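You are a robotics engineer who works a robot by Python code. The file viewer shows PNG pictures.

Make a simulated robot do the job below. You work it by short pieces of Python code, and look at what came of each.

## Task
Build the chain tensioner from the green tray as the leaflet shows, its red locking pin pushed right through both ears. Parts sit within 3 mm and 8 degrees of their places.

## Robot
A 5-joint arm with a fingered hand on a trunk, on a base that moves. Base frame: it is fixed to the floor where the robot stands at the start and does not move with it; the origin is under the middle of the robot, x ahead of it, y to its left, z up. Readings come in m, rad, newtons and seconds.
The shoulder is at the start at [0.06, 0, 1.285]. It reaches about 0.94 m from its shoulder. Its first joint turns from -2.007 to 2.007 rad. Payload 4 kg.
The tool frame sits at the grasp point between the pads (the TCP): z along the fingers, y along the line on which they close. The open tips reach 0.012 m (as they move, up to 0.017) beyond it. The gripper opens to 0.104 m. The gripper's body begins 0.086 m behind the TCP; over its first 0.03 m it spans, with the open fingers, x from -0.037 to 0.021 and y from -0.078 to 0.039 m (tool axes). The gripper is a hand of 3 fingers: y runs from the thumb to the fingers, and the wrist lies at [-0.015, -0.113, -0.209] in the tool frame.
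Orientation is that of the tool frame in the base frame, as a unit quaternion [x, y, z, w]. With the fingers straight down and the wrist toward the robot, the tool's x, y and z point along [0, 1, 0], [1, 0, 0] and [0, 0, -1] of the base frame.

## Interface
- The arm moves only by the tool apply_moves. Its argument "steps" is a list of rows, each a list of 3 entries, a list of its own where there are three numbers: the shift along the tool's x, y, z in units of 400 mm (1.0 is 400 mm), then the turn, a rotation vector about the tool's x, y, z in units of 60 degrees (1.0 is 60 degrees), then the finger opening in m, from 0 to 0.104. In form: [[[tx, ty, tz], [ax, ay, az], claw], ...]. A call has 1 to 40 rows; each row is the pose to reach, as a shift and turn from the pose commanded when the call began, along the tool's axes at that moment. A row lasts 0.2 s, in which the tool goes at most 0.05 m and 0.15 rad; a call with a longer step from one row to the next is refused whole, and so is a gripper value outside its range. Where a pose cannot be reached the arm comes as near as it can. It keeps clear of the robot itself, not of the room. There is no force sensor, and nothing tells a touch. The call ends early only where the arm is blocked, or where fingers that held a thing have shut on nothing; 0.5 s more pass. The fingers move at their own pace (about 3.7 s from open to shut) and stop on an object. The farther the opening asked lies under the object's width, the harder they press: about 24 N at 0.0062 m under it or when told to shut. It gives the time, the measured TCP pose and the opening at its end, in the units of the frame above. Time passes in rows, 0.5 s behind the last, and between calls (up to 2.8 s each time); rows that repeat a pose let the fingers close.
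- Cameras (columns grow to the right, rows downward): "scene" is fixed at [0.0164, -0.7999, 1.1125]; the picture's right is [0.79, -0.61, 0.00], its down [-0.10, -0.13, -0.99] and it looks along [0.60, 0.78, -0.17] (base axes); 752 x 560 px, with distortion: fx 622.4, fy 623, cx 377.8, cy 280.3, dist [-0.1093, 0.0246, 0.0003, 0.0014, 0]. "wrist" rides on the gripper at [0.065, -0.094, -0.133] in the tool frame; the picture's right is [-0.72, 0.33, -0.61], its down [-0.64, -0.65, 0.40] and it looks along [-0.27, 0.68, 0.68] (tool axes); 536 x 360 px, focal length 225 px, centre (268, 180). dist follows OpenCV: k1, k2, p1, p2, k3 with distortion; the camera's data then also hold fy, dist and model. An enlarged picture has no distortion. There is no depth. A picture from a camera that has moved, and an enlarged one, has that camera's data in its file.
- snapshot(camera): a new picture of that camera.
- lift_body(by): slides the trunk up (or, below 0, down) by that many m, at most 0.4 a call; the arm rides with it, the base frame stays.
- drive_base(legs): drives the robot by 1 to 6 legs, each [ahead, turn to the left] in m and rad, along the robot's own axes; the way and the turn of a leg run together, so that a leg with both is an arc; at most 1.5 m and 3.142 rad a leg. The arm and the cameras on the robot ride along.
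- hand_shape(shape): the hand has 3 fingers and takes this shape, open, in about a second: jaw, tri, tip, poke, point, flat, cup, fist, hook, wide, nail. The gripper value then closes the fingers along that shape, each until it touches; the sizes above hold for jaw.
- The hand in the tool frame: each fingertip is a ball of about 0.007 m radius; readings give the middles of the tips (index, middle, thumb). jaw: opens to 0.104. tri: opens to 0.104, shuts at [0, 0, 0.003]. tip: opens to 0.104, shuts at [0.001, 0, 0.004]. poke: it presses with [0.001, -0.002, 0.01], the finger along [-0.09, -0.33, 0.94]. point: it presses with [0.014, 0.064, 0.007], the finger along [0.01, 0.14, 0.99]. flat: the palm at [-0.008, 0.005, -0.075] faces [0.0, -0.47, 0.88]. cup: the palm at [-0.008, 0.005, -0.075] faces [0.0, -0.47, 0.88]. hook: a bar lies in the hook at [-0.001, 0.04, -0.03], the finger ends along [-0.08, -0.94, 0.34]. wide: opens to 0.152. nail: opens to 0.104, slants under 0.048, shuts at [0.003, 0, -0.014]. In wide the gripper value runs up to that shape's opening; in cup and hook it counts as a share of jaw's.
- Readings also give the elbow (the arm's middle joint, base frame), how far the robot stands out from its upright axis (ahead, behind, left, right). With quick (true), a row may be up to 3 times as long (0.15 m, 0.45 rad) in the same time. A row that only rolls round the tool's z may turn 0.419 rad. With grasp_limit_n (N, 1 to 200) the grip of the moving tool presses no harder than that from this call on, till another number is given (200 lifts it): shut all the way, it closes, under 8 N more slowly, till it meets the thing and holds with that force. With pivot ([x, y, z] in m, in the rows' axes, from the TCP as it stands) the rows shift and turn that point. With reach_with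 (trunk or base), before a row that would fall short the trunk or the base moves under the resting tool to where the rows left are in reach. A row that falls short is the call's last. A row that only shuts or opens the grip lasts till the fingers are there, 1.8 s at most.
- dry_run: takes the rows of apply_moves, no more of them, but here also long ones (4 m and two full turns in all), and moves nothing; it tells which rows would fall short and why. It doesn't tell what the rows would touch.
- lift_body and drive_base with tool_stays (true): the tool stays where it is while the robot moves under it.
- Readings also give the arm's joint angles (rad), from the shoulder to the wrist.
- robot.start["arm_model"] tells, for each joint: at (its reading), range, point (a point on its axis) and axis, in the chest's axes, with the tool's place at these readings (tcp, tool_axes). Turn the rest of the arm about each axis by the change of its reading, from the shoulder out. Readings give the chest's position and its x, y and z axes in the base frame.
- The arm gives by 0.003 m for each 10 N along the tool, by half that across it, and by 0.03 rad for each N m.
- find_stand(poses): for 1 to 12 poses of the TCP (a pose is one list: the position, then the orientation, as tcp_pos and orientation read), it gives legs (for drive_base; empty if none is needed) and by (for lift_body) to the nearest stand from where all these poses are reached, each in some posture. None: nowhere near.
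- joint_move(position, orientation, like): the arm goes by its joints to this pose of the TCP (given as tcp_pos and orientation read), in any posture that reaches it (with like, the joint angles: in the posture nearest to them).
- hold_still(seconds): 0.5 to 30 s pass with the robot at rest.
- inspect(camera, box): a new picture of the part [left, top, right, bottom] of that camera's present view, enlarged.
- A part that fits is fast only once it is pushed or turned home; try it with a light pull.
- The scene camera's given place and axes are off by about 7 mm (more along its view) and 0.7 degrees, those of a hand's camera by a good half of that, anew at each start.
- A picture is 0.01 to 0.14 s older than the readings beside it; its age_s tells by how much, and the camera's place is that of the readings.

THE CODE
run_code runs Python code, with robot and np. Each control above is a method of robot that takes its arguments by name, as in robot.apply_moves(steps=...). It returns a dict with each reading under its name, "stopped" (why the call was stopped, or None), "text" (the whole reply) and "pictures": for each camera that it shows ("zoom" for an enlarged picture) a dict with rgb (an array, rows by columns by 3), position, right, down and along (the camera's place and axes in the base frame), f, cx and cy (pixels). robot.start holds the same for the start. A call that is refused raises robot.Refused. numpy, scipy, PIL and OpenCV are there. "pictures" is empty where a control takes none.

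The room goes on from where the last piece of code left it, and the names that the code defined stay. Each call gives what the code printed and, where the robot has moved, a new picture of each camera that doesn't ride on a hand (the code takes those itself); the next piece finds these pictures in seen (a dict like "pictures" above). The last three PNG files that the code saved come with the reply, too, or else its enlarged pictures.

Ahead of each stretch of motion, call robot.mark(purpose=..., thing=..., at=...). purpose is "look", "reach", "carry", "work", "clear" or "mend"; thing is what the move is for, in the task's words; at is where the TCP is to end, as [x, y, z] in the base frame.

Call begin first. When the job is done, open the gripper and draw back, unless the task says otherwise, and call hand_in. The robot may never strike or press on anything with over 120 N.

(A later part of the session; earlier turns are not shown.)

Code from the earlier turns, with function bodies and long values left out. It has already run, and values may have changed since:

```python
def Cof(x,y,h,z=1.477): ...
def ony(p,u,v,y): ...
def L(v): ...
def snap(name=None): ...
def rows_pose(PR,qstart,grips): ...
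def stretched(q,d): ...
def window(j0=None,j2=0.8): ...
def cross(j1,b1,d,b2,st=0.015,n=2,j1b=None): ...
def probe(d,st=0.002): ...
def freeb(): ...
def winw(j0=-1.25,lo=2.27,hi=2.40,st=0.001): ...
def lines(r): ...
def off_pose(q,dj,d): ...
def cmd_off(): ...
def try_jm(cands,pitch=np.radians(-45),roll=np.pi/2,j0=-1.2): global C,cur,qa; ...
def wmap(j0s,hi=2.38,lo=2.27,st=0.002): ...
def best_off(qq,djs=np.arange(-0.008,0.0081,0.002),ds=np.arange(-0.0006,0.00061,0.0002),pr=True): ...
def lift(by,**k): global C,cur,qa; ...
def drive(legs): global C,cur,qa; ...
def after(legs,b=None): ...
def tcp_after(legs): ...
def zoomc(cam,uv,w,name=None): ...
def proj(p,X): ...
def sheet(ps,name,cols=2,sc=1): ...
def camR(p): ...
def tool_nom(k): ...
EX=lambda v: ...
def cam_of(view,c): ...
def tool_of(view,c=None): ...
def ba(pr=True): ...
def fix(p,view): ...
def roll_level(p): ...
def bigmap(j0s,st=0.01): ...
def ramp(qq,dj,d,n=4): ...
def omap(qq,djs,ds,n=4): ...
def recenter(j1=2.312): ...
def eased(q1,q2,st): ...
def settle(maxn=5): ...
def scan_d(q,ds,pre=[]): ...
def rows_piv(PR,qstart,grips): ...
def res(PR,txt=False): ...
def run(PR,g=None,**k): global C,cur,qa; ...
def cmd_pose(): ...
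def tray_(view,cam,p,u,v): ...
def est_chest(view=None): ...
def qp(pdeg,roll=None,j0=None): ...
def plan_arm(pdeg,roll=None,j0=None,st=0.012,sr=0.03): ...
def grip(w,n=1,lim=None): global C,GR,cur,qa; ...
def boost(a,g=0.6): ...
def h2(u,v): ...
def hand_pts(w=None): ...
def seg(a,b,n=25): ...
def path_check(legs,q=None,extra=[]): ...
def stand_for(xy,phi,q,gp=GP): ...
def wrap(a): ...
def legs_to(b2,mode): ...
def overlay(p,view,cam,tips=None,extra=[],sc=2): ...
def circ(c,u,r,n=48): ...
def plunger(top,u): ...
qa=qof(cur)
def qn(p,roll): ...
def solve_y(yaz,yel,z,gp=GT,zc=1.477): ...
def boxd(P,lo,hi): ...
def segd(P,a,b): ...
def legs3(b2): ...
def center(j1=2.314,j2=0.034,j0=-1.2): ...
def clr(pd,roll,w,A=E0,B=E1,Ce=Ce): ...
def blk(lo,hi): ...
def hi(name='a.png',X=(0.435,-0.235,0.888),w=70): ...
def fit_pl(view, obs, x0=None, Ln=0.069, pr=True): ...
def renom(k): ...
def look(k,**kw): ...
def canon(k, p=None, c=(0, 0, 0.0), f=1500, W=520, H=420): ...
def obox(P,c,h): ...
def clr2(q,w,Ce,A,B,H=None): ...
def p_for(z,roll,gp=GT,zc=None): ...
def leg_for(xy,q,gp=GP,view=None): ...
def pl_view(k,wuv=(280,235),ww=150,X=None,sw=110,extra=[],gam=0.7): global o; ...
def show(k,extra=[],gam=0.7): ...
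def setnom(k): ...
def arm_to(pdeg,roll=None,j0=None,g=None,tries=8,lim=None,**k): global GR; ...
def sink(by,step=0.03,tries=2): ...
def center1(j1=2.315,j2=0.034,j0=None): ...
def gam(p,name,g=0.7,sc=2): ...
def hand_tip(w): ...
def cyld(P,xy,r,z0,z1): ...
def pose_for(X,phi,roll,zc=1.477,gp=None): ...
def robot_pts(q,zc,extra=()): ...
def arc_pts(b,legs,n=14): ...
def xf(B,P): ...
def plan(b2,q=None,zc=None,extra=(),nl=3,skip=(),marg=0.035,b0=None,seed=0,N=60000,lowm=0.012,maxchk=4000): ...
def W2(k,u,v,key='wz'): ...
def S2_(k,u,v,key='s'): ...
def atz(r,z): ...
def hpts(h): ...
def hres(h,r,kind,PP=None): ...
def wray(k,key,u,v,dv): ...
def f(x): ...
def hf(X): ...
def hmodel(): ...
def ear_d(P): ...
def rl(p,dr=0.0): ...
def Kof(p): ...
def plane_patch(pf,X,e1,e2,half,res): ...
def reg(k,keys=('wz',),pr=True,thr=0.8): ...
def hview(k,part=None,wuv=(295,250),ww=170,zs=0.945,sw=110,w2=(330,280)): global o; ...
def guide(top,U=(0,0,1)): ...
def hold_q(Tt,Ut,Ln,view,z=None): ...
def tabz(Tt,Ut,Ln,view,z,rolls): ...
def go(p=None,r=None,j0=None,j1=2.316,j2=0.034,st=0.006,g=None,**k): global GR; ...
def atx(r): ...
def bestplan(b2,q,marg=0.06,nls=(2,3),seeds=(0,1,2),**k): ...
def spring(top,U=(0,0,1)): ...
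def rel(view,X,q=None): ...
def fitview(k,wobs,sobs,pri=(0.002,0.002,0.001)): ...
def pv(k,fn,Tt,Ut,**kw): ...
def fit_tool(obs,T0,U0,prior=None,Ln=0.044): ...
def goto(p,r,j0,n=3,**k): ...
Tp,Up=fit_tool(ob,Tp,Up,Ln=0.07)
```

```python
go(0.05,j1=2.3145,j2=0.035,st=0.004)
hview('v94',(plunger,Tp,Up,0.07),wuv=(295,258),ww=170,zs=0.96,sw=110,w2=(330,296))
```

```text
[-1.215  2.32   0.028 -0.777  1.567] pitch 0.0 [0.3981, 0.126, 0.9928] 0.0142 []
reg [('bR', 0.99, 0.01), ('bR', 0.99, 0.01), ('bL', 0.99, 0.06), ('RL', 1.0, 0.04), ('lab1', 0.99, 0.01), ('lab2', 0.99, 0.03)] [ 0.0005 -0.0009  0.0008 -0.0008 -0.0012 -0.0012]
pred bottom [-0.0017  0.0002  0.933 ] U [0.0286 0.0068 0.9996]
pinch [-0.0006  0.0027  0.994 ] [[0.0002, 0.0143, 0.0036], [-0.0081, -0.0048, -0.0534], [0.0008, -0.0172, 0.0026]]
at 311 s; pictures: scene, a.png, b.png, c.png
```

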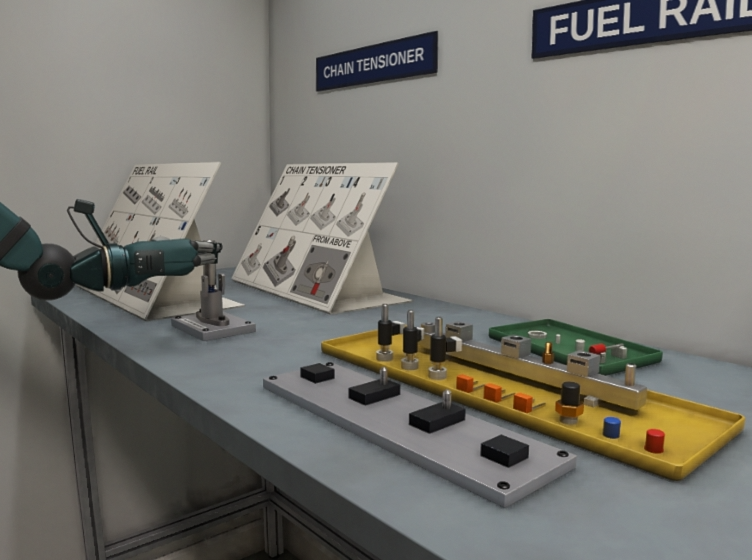

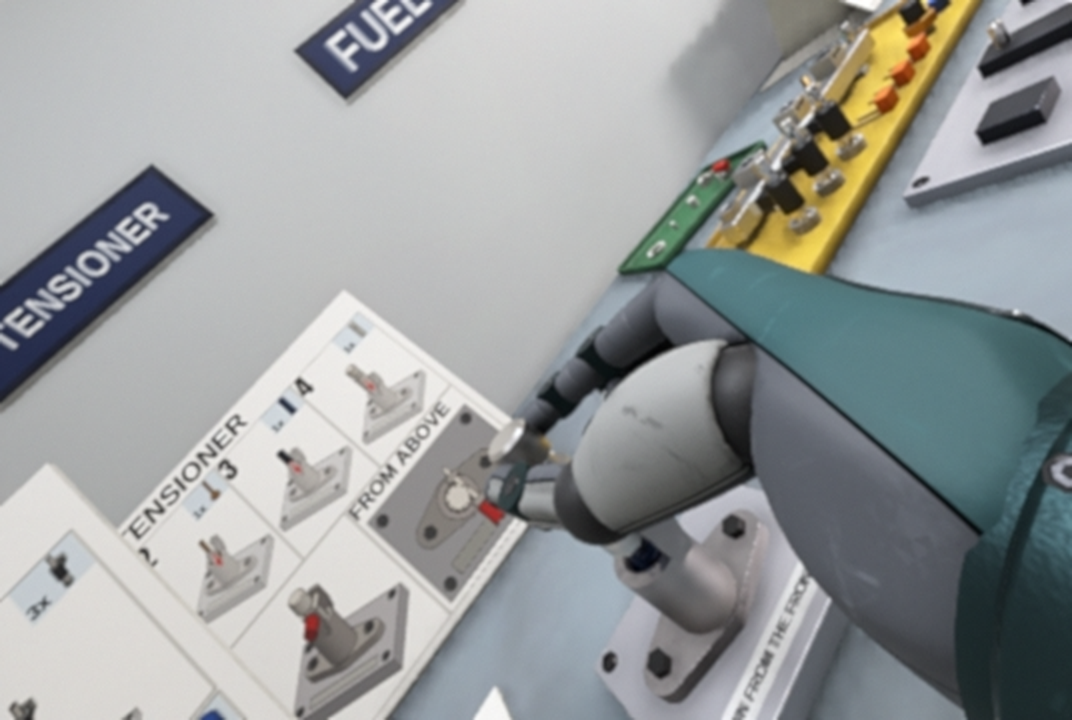

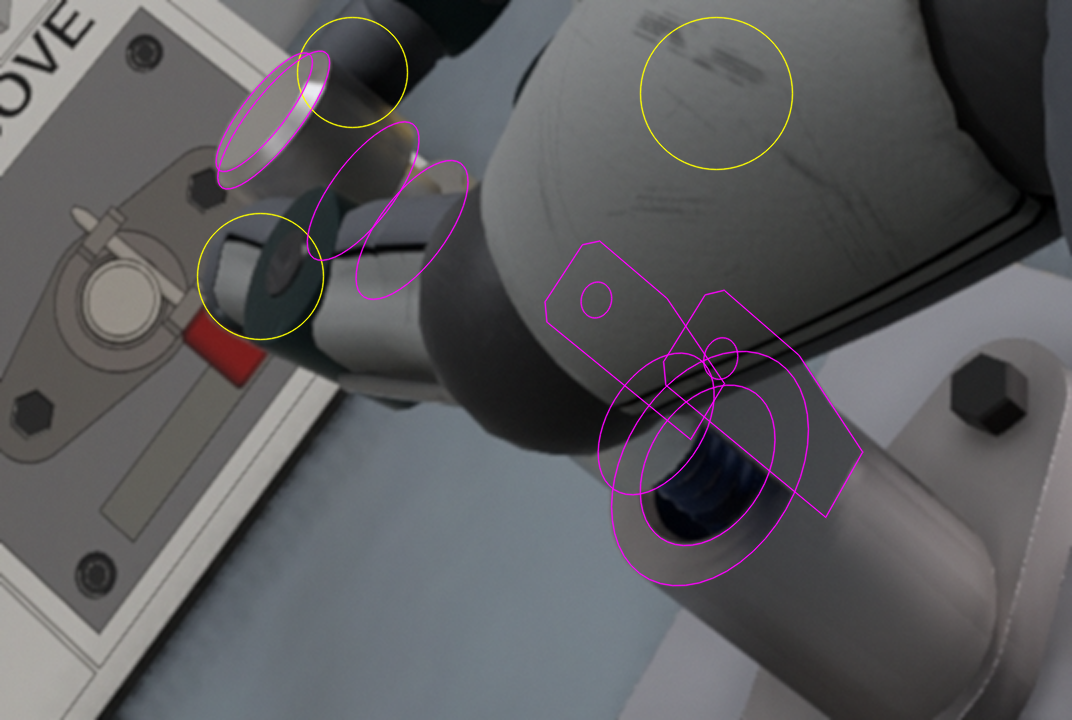

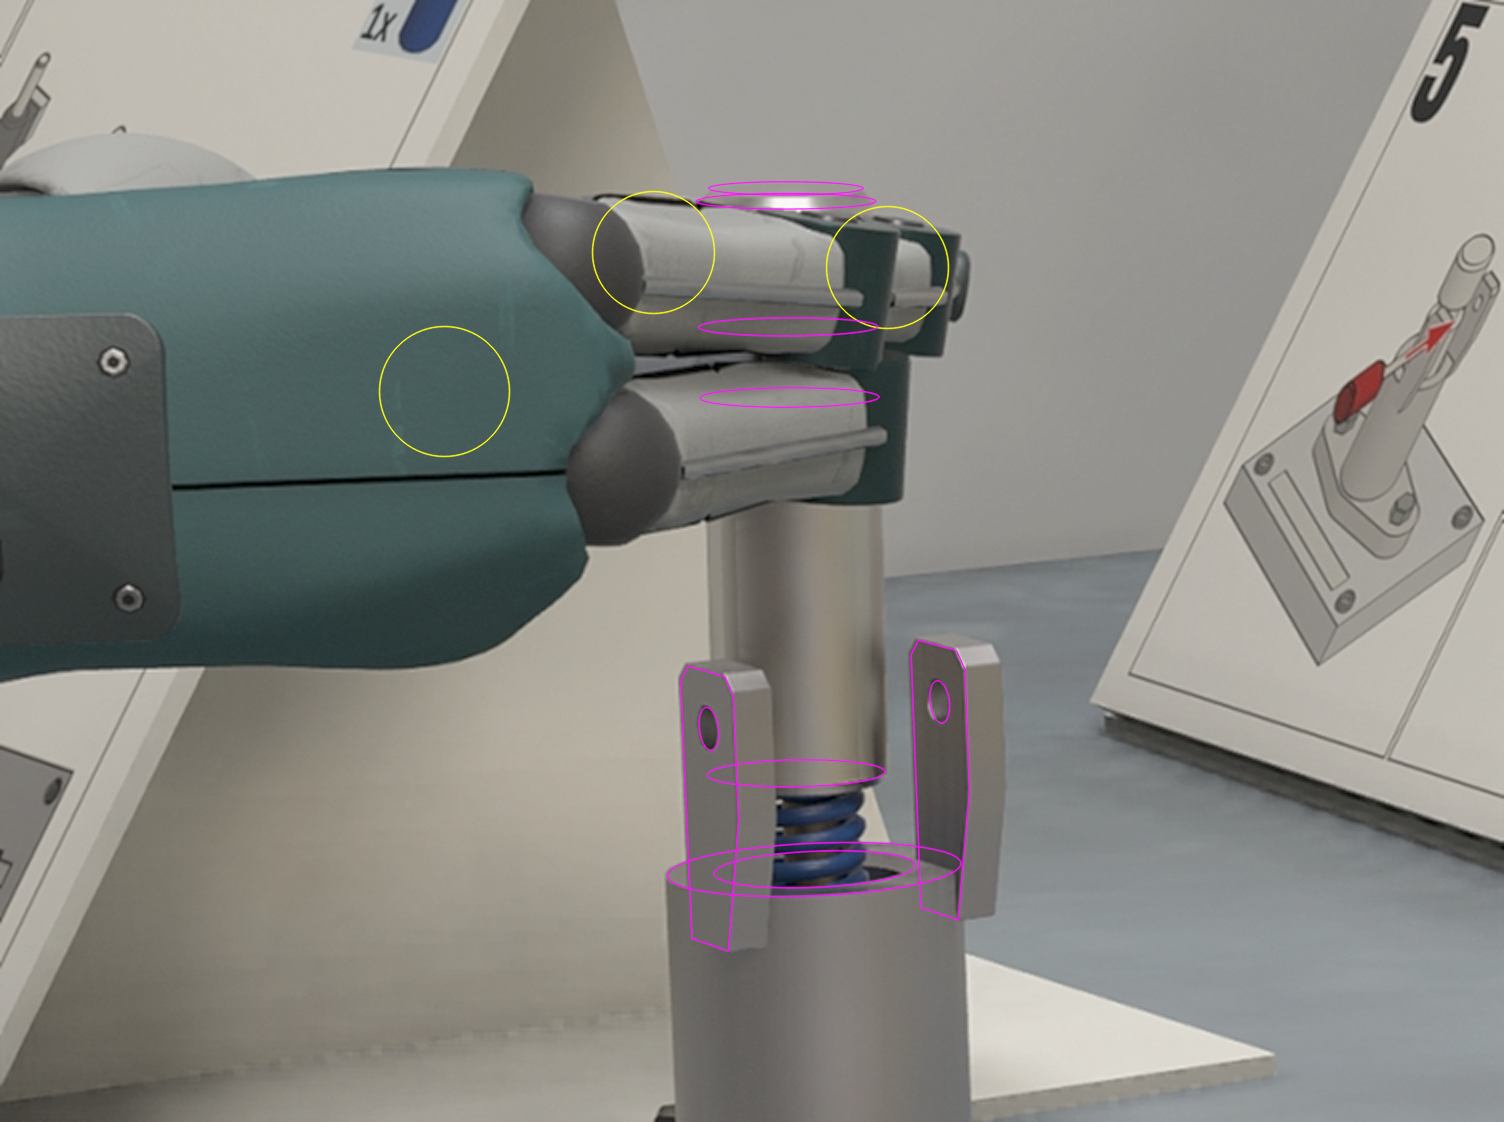

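```python
lift(-0.009)
hview('v95',(plunger,Tp,Up,0.07),wuv=(295,258),ww=170,zs=0.955,sw=110,w2=(330,296))
```

```text
lift -0.009 [-1.216  2.313  0.038 -0.782  1.567] [0.4002, 0.1248, 0.9836] [-0.3555, 0.1997, 1.4493] [-0.963, 0.027] []
reg [('bR', 0.99, 0.07), ('bR', 0.99, 0.03), ('bL', 0.99, 0.01), ('RL', 1.0, 0.01), ('lab1', 0.99, 0.02), ('lab2', 0.99, 0.01)] [-0.0001 -0.0008  0.0008 -0.0008 -0.0012 -0.0016]
pred bottom [-0.0007  0.0001  0.9242] U [0.0268 0.0071 0.9996]
pinch [0.0004 0.0026 0.9852] [[0.0002, 0.0143, 0.0036], [-0.0081, -0.0048, -0.0534], [0.0008, -0.0172, 0.0026]]
at 311 s; pictures: scene, a.png, b.png, c.png
```

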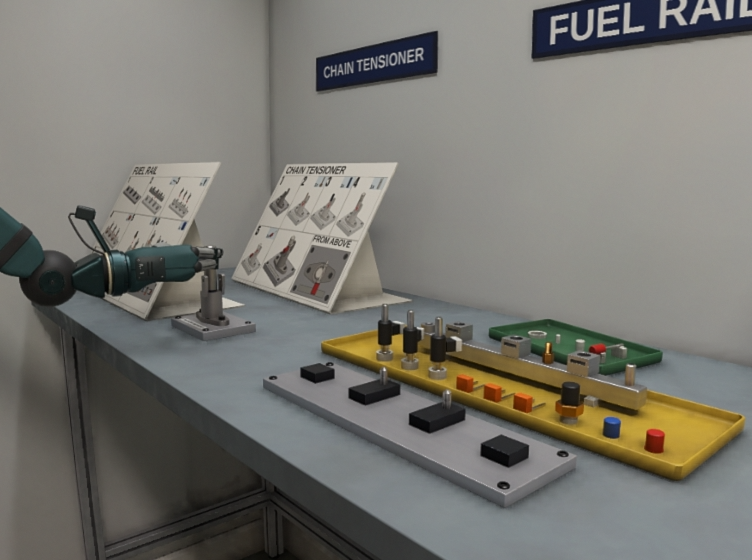

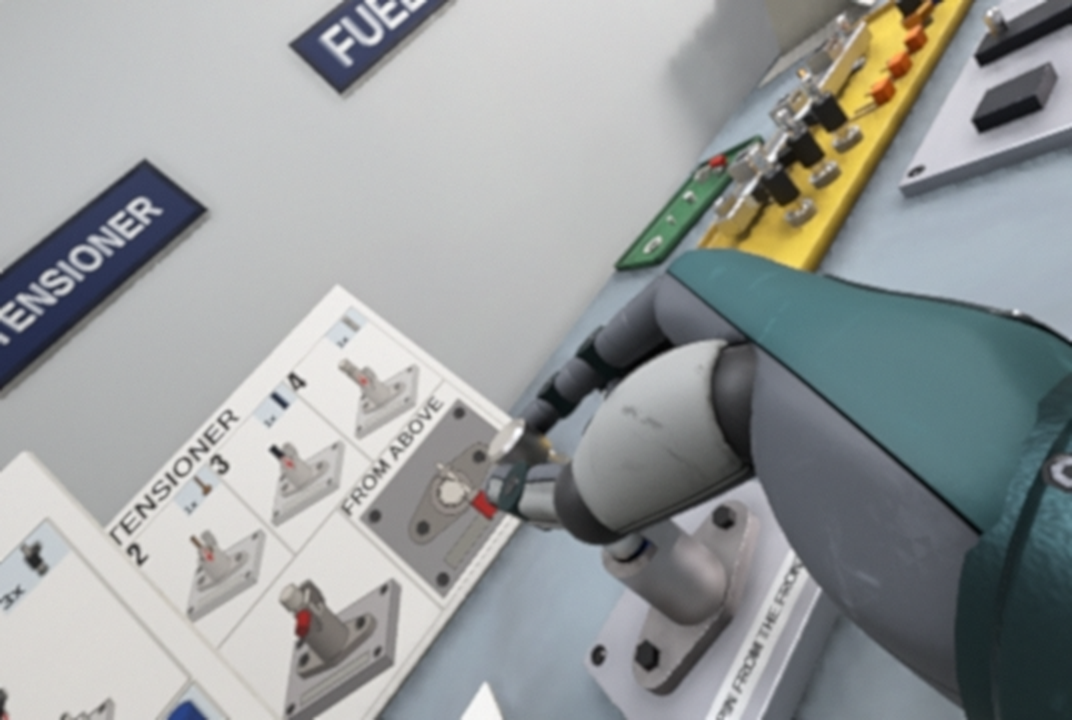

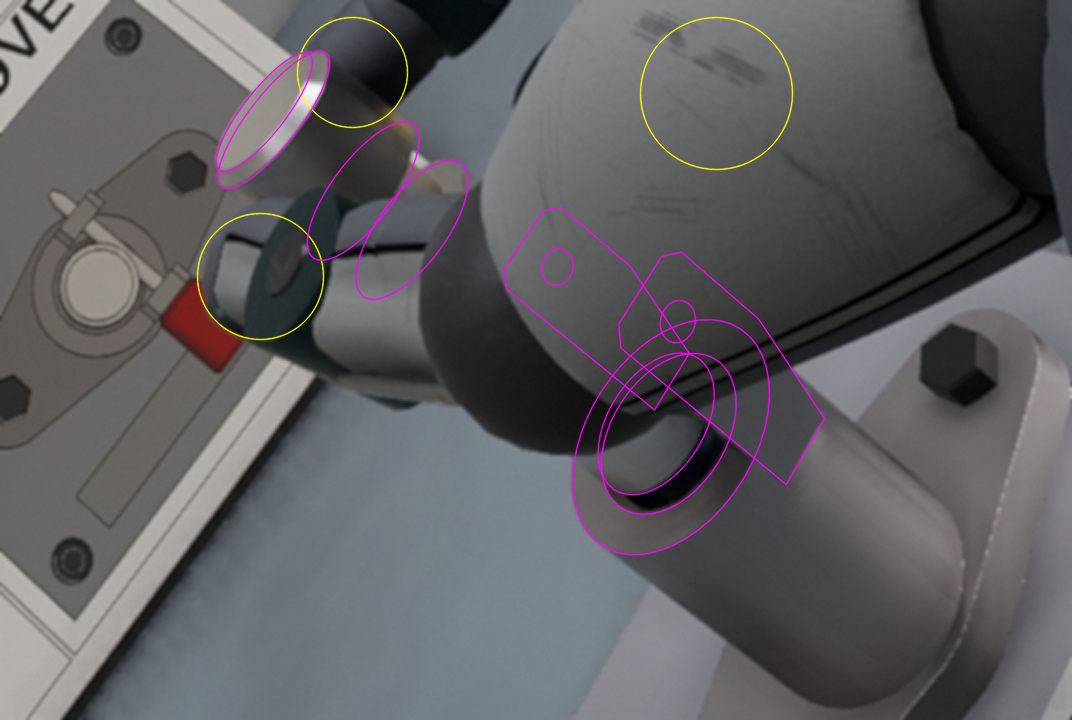

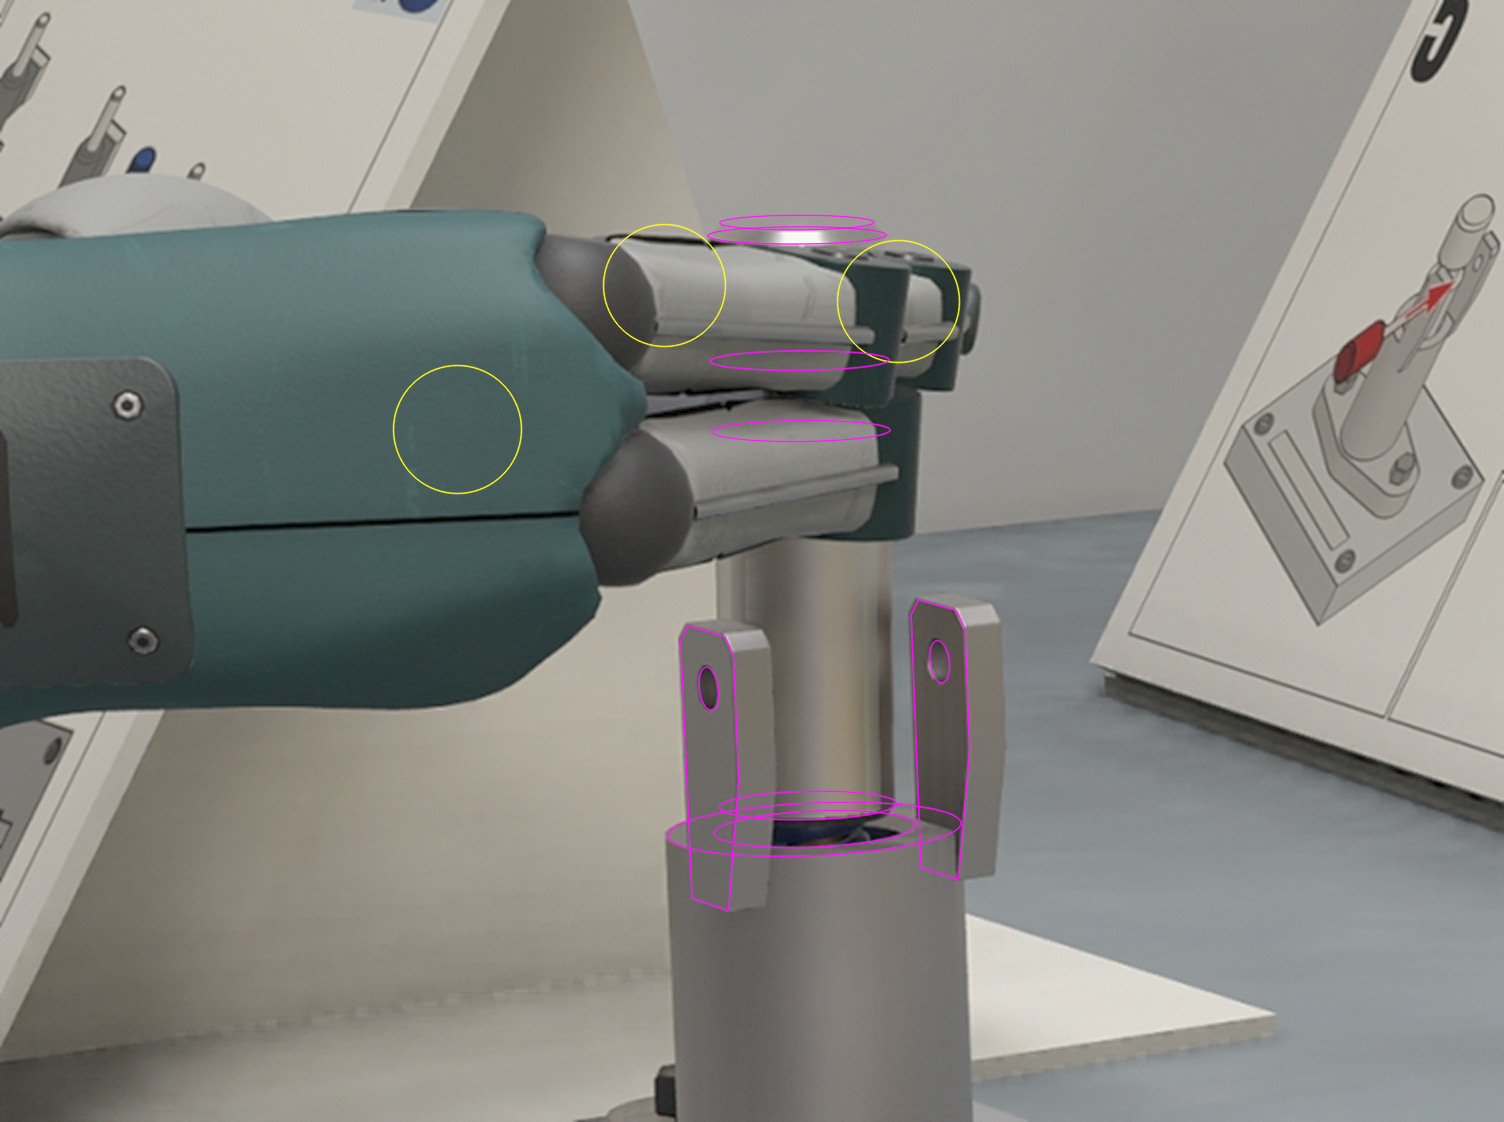

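```python
lift(-0.012)
hview('v96',(plunger,Tp,Up,0.07),wuv=(295,258),ww=170,zs=0.95,sw=110,w2=(330,290))
```

```text
lift -0.012 [-1.216  2.313  0.04  -0.782  1.567] [0.3994, 0.1255, 0.9712] [-0.3564, 0.1997, 1.4376] [-0.951, 0.039] []
reg [('bL', 0.98, 0.07), ('RL', 1.0, 0.09), ('lab0', 0.87, 0.02), ('lab1', 0.99, 0.01), ('lab2', 0.99, 0.02)] [ 0.0008 -0.0013  0.0014 -0.0005 -0.0016 -0.0014]
pred bottom [-0.0005  0.0002  0.9125] U [0.028  0.0066 0.9996]
pinch [0.0006 0.0027 0.9735] [[0.0002, 0.0143, 0.0036], [-0.0081, -0.0048, -0.0534], [0.0008, -0.0172, 0.0026]]
at 312 s; pictures: scene, a.png, b.png, c.png
```

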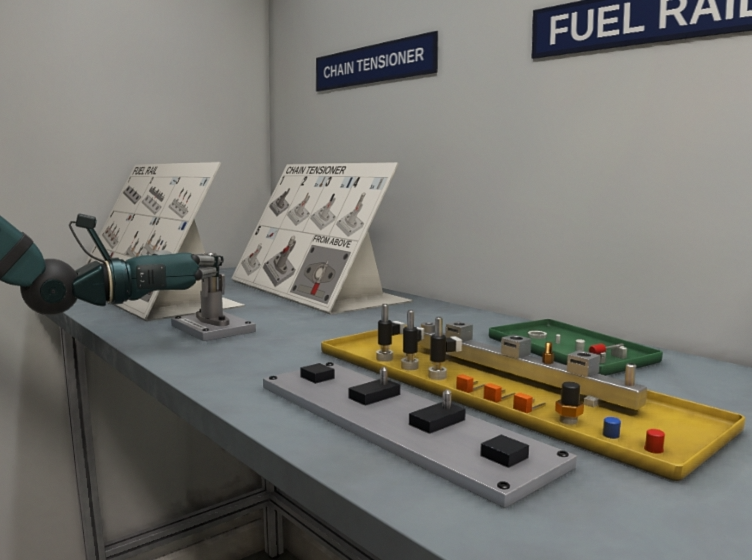

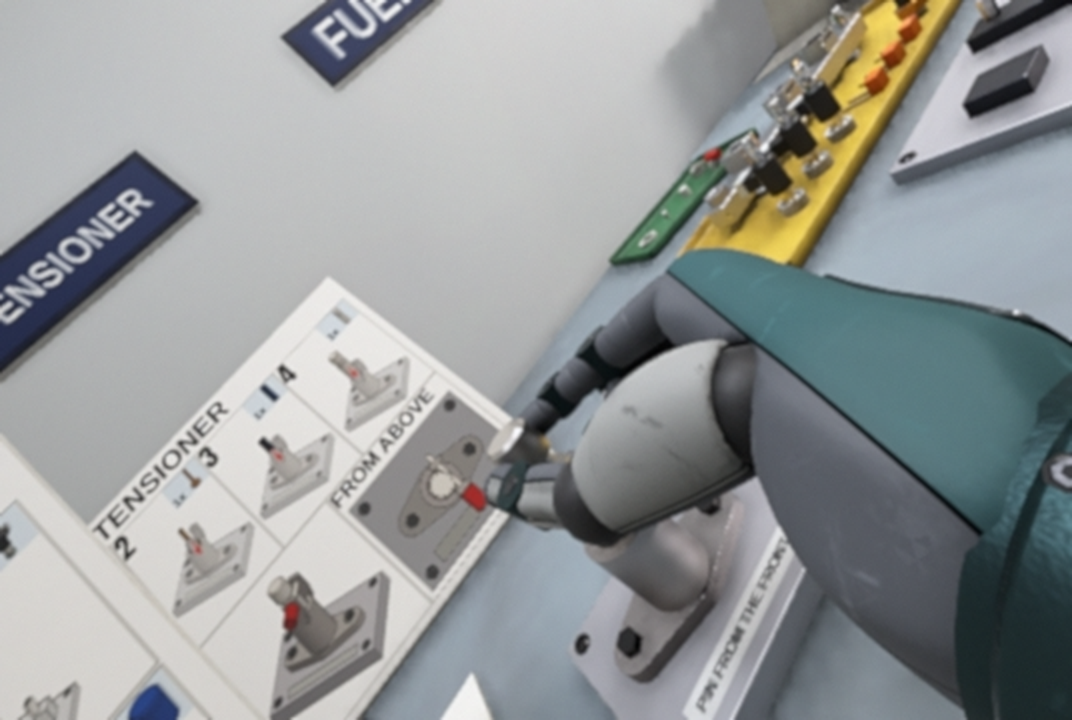

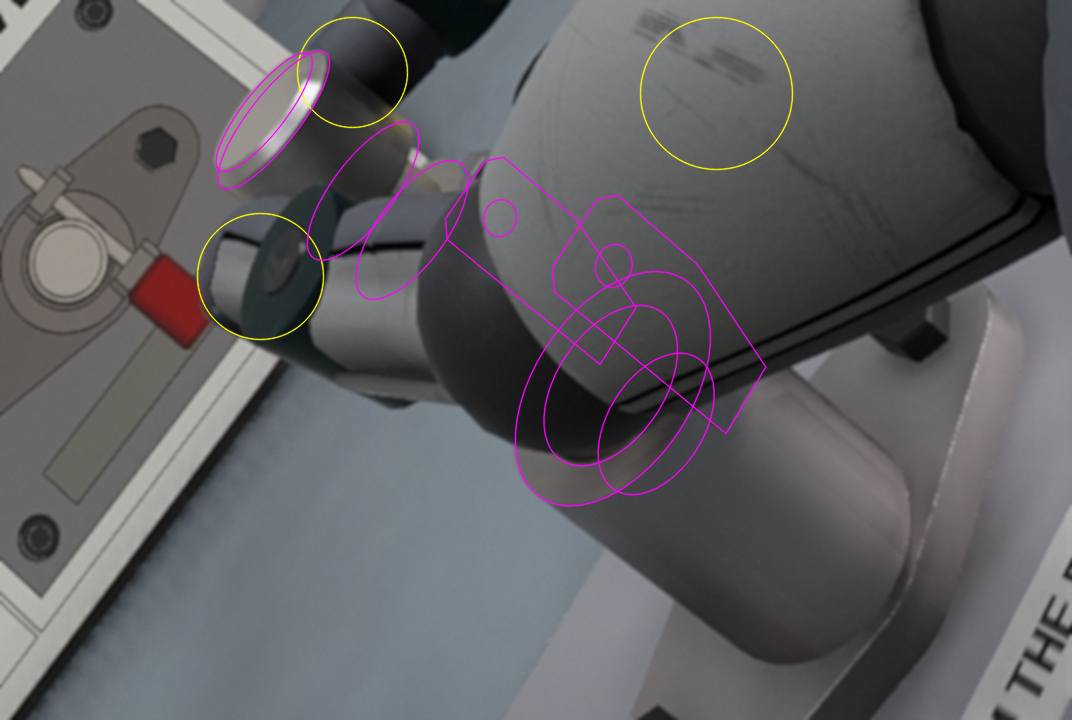

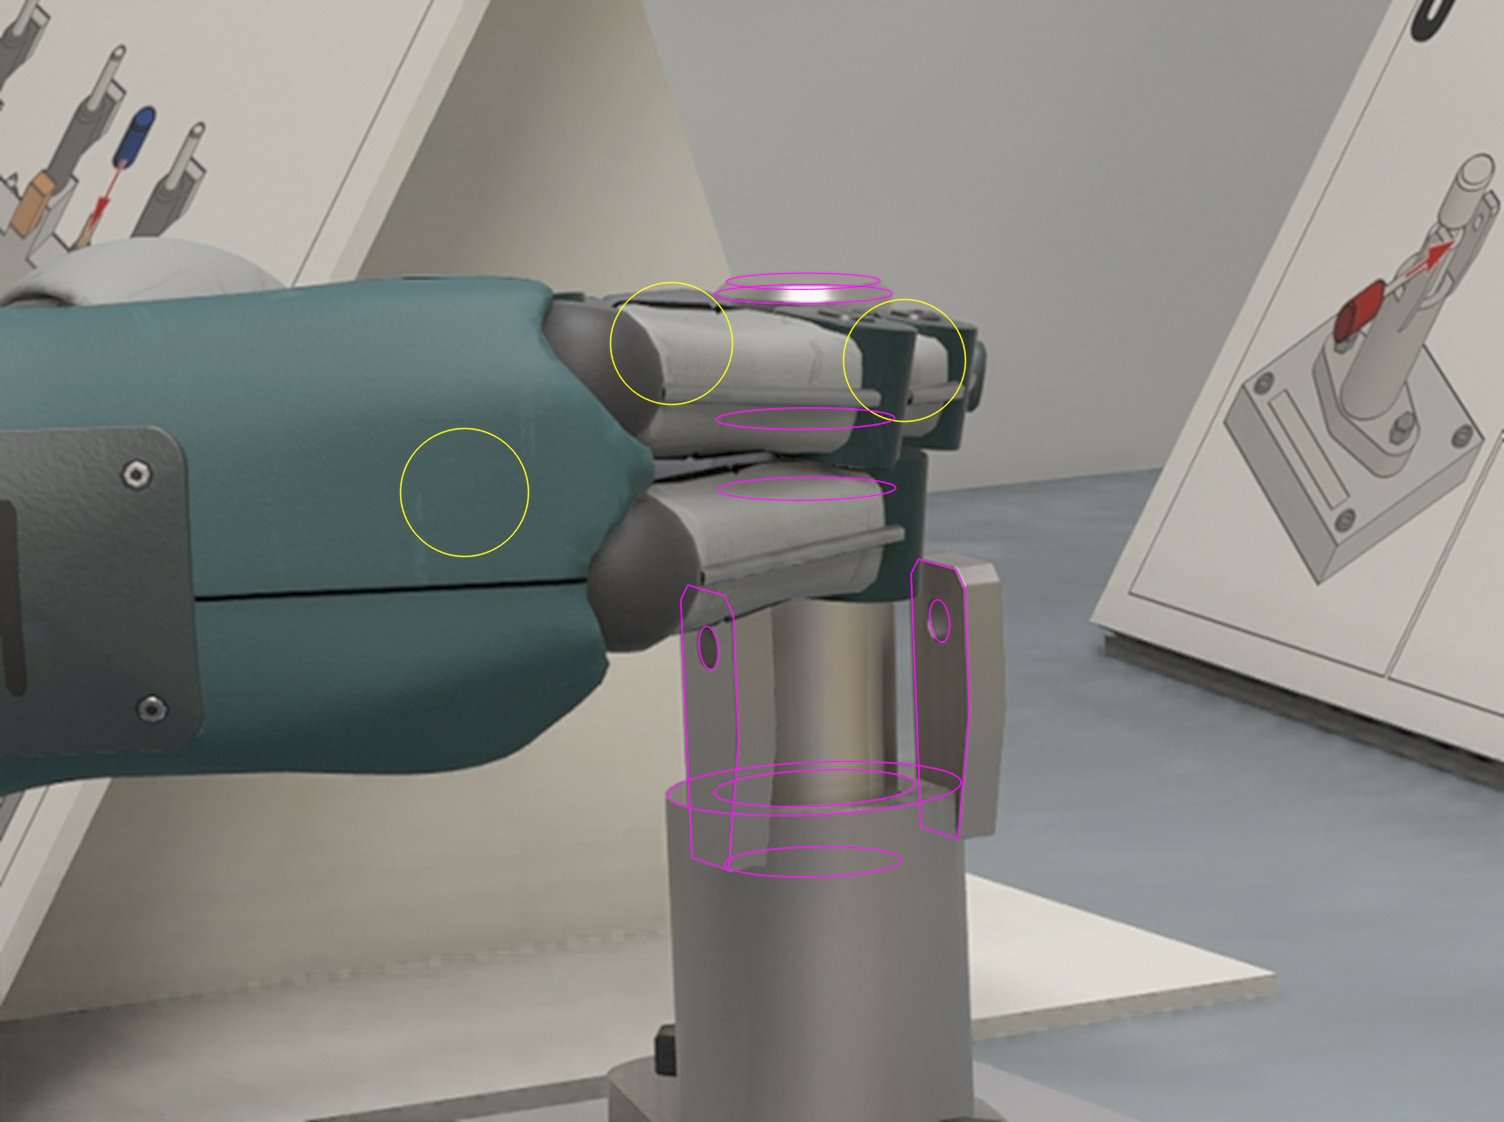

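```python
lift(-0.014)
hview('v97',(plunger,Tp,Up,0.07),wuv=(285,248),ww=150,zs=0.945,sw=110,w2=(325,290))
sheet([canon('v96'),canon('v97')],'a.png')
```

```text
lift -0.014 [-1.216  2.318  0.031 -0.777  1.567] [0.4, 0.1258, 0.9581] [-0.3542, 0.1983, 1.4229] [-0.937, 0.053] []
reg [('bL', 0.98, 0.05), ('RL', 0.99, 0.09), ('lab0', 0.98, 0.02), ('lab1', 0.97, 0.01), ('lab2', 0.97, 0.0)] [ 0.0003 -0.0003  0.002  -0.0005 -0.0017 -0.0015]
pred bottom [-0.0005  0.0002  0.8985] U [0.0287 0.0066 0.9996]
pinch [0.0006 0.0027 0.9595] [[0.0002, 0.0143, 0.0036], [-0.0081, -0.0048, -0.0534], [0.0008, -0.0172, 0.0026]]
at 313 s; pictures: scene, b.png, c.png, a.png
```

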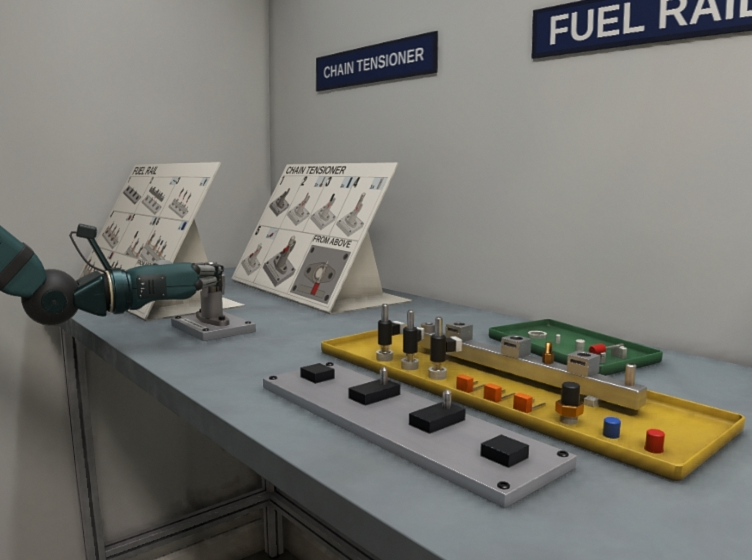

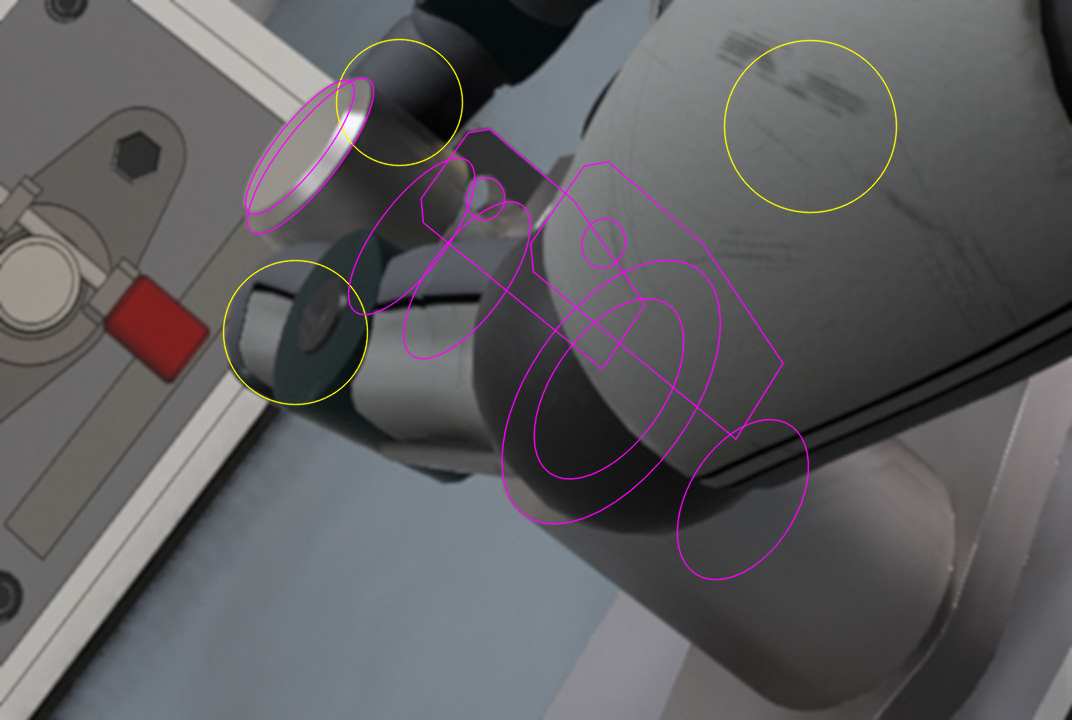

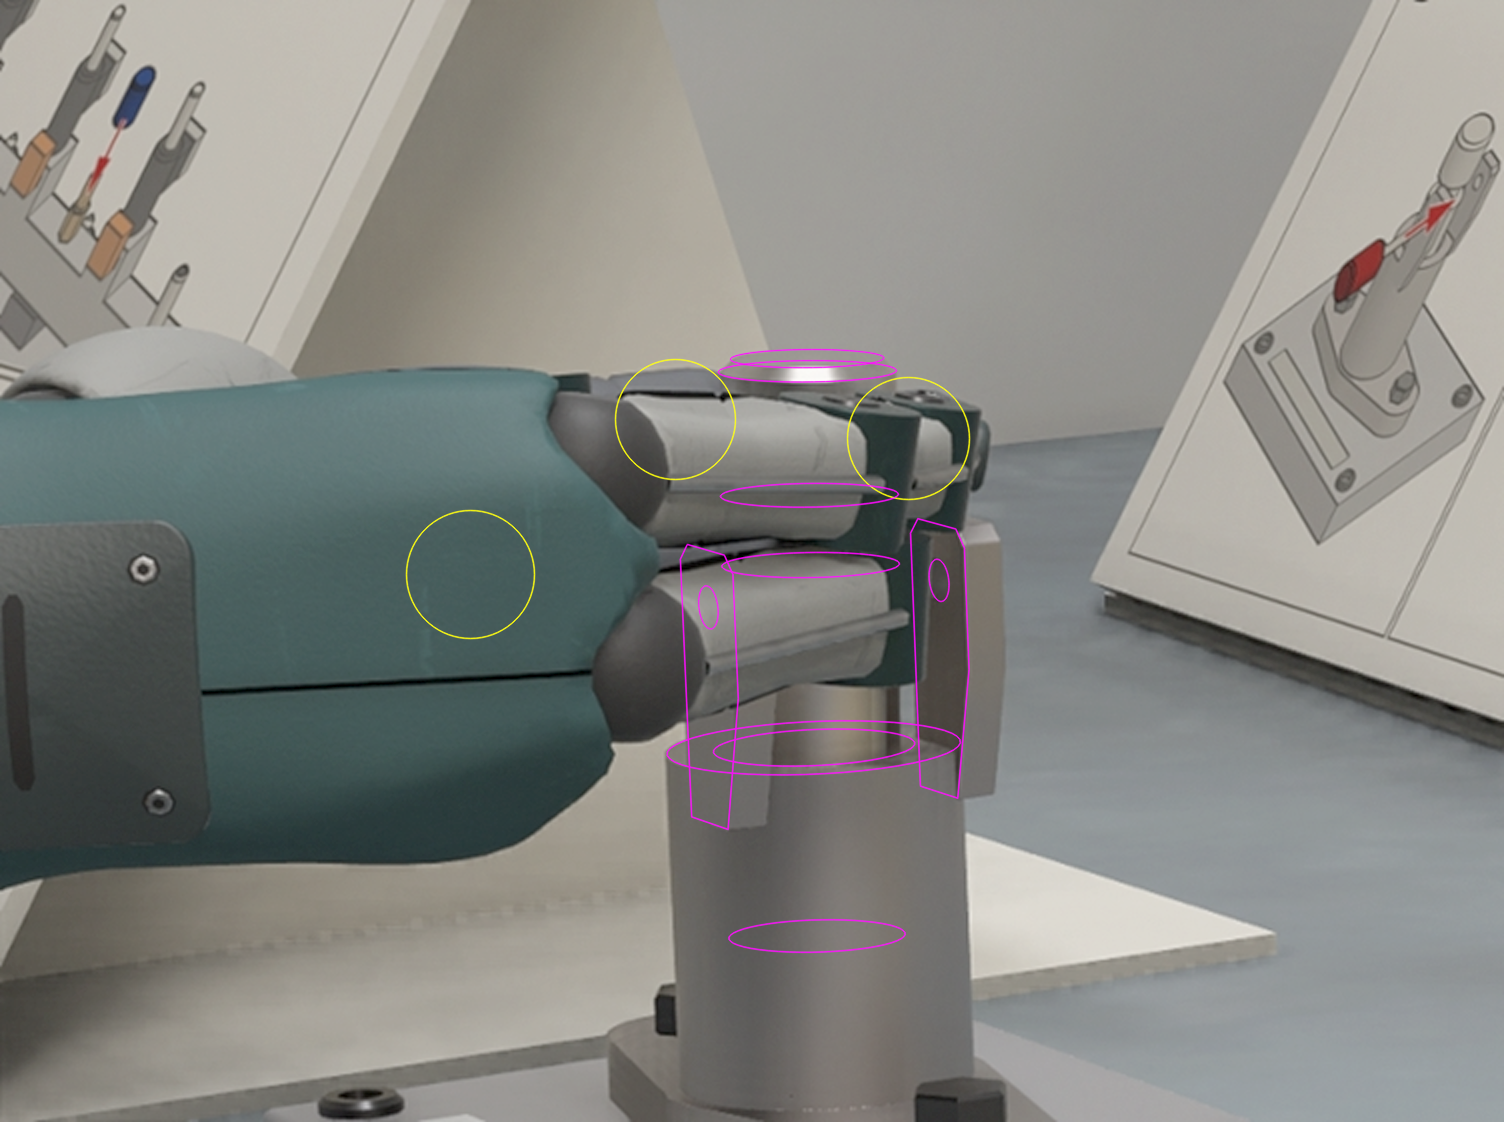

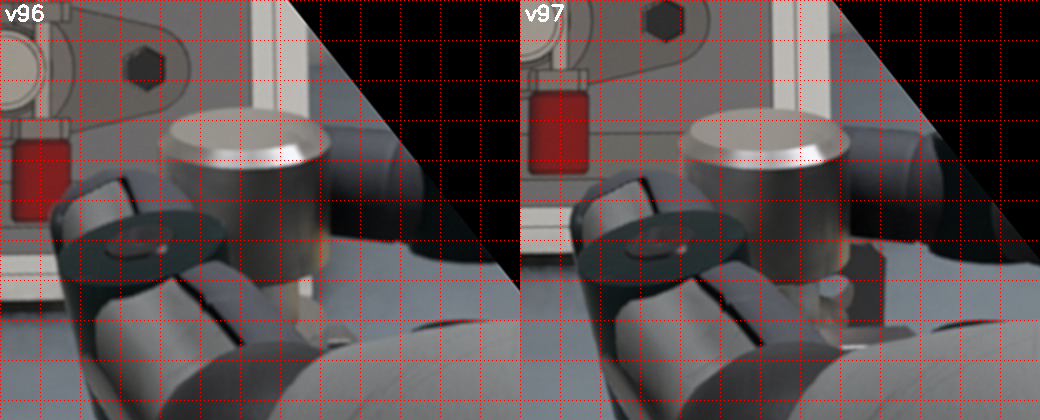

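```python
robot.mark(purpose='clear',thing='steel plunger',at=[0.4,0.126,1.01])
grip(0.028)
hview('v98',None,wuv=(285,248),ww=150,zs=0.945,sw=110,w2=(325,290))
```

```text
grip 0.0265 [[-0.0006, 0.0206, 0.0043], [-0.0084, -0.0042, -0.0473], [-0.0002, -0.0224, 0.0029]] [-1.216  2.309  0.049 -0.787  1.567] [0.3998, 0.1261, 0.9573] [] 315.1
reg [('bL', 0.98, 0.05), ('RL', 0.99, 0.08), ('lab0', 0.99, 0.02), ('lab1', 0.95, 0.01), ('lab2', 0.99, 0.0)] [-0.0006 -0.0008  0.0016 -0.0006 -0.0016 -0.0014]
pinch [0.0002 0.0027 0.9587] [[-0.0006, 0.0206, 0.0043], [-0.0084, -0.0042, -0.0473], [-0.0002, -0.0224, 0.0029]]
at 315 s; pictures: scene, a.png, b.png, c.png
```

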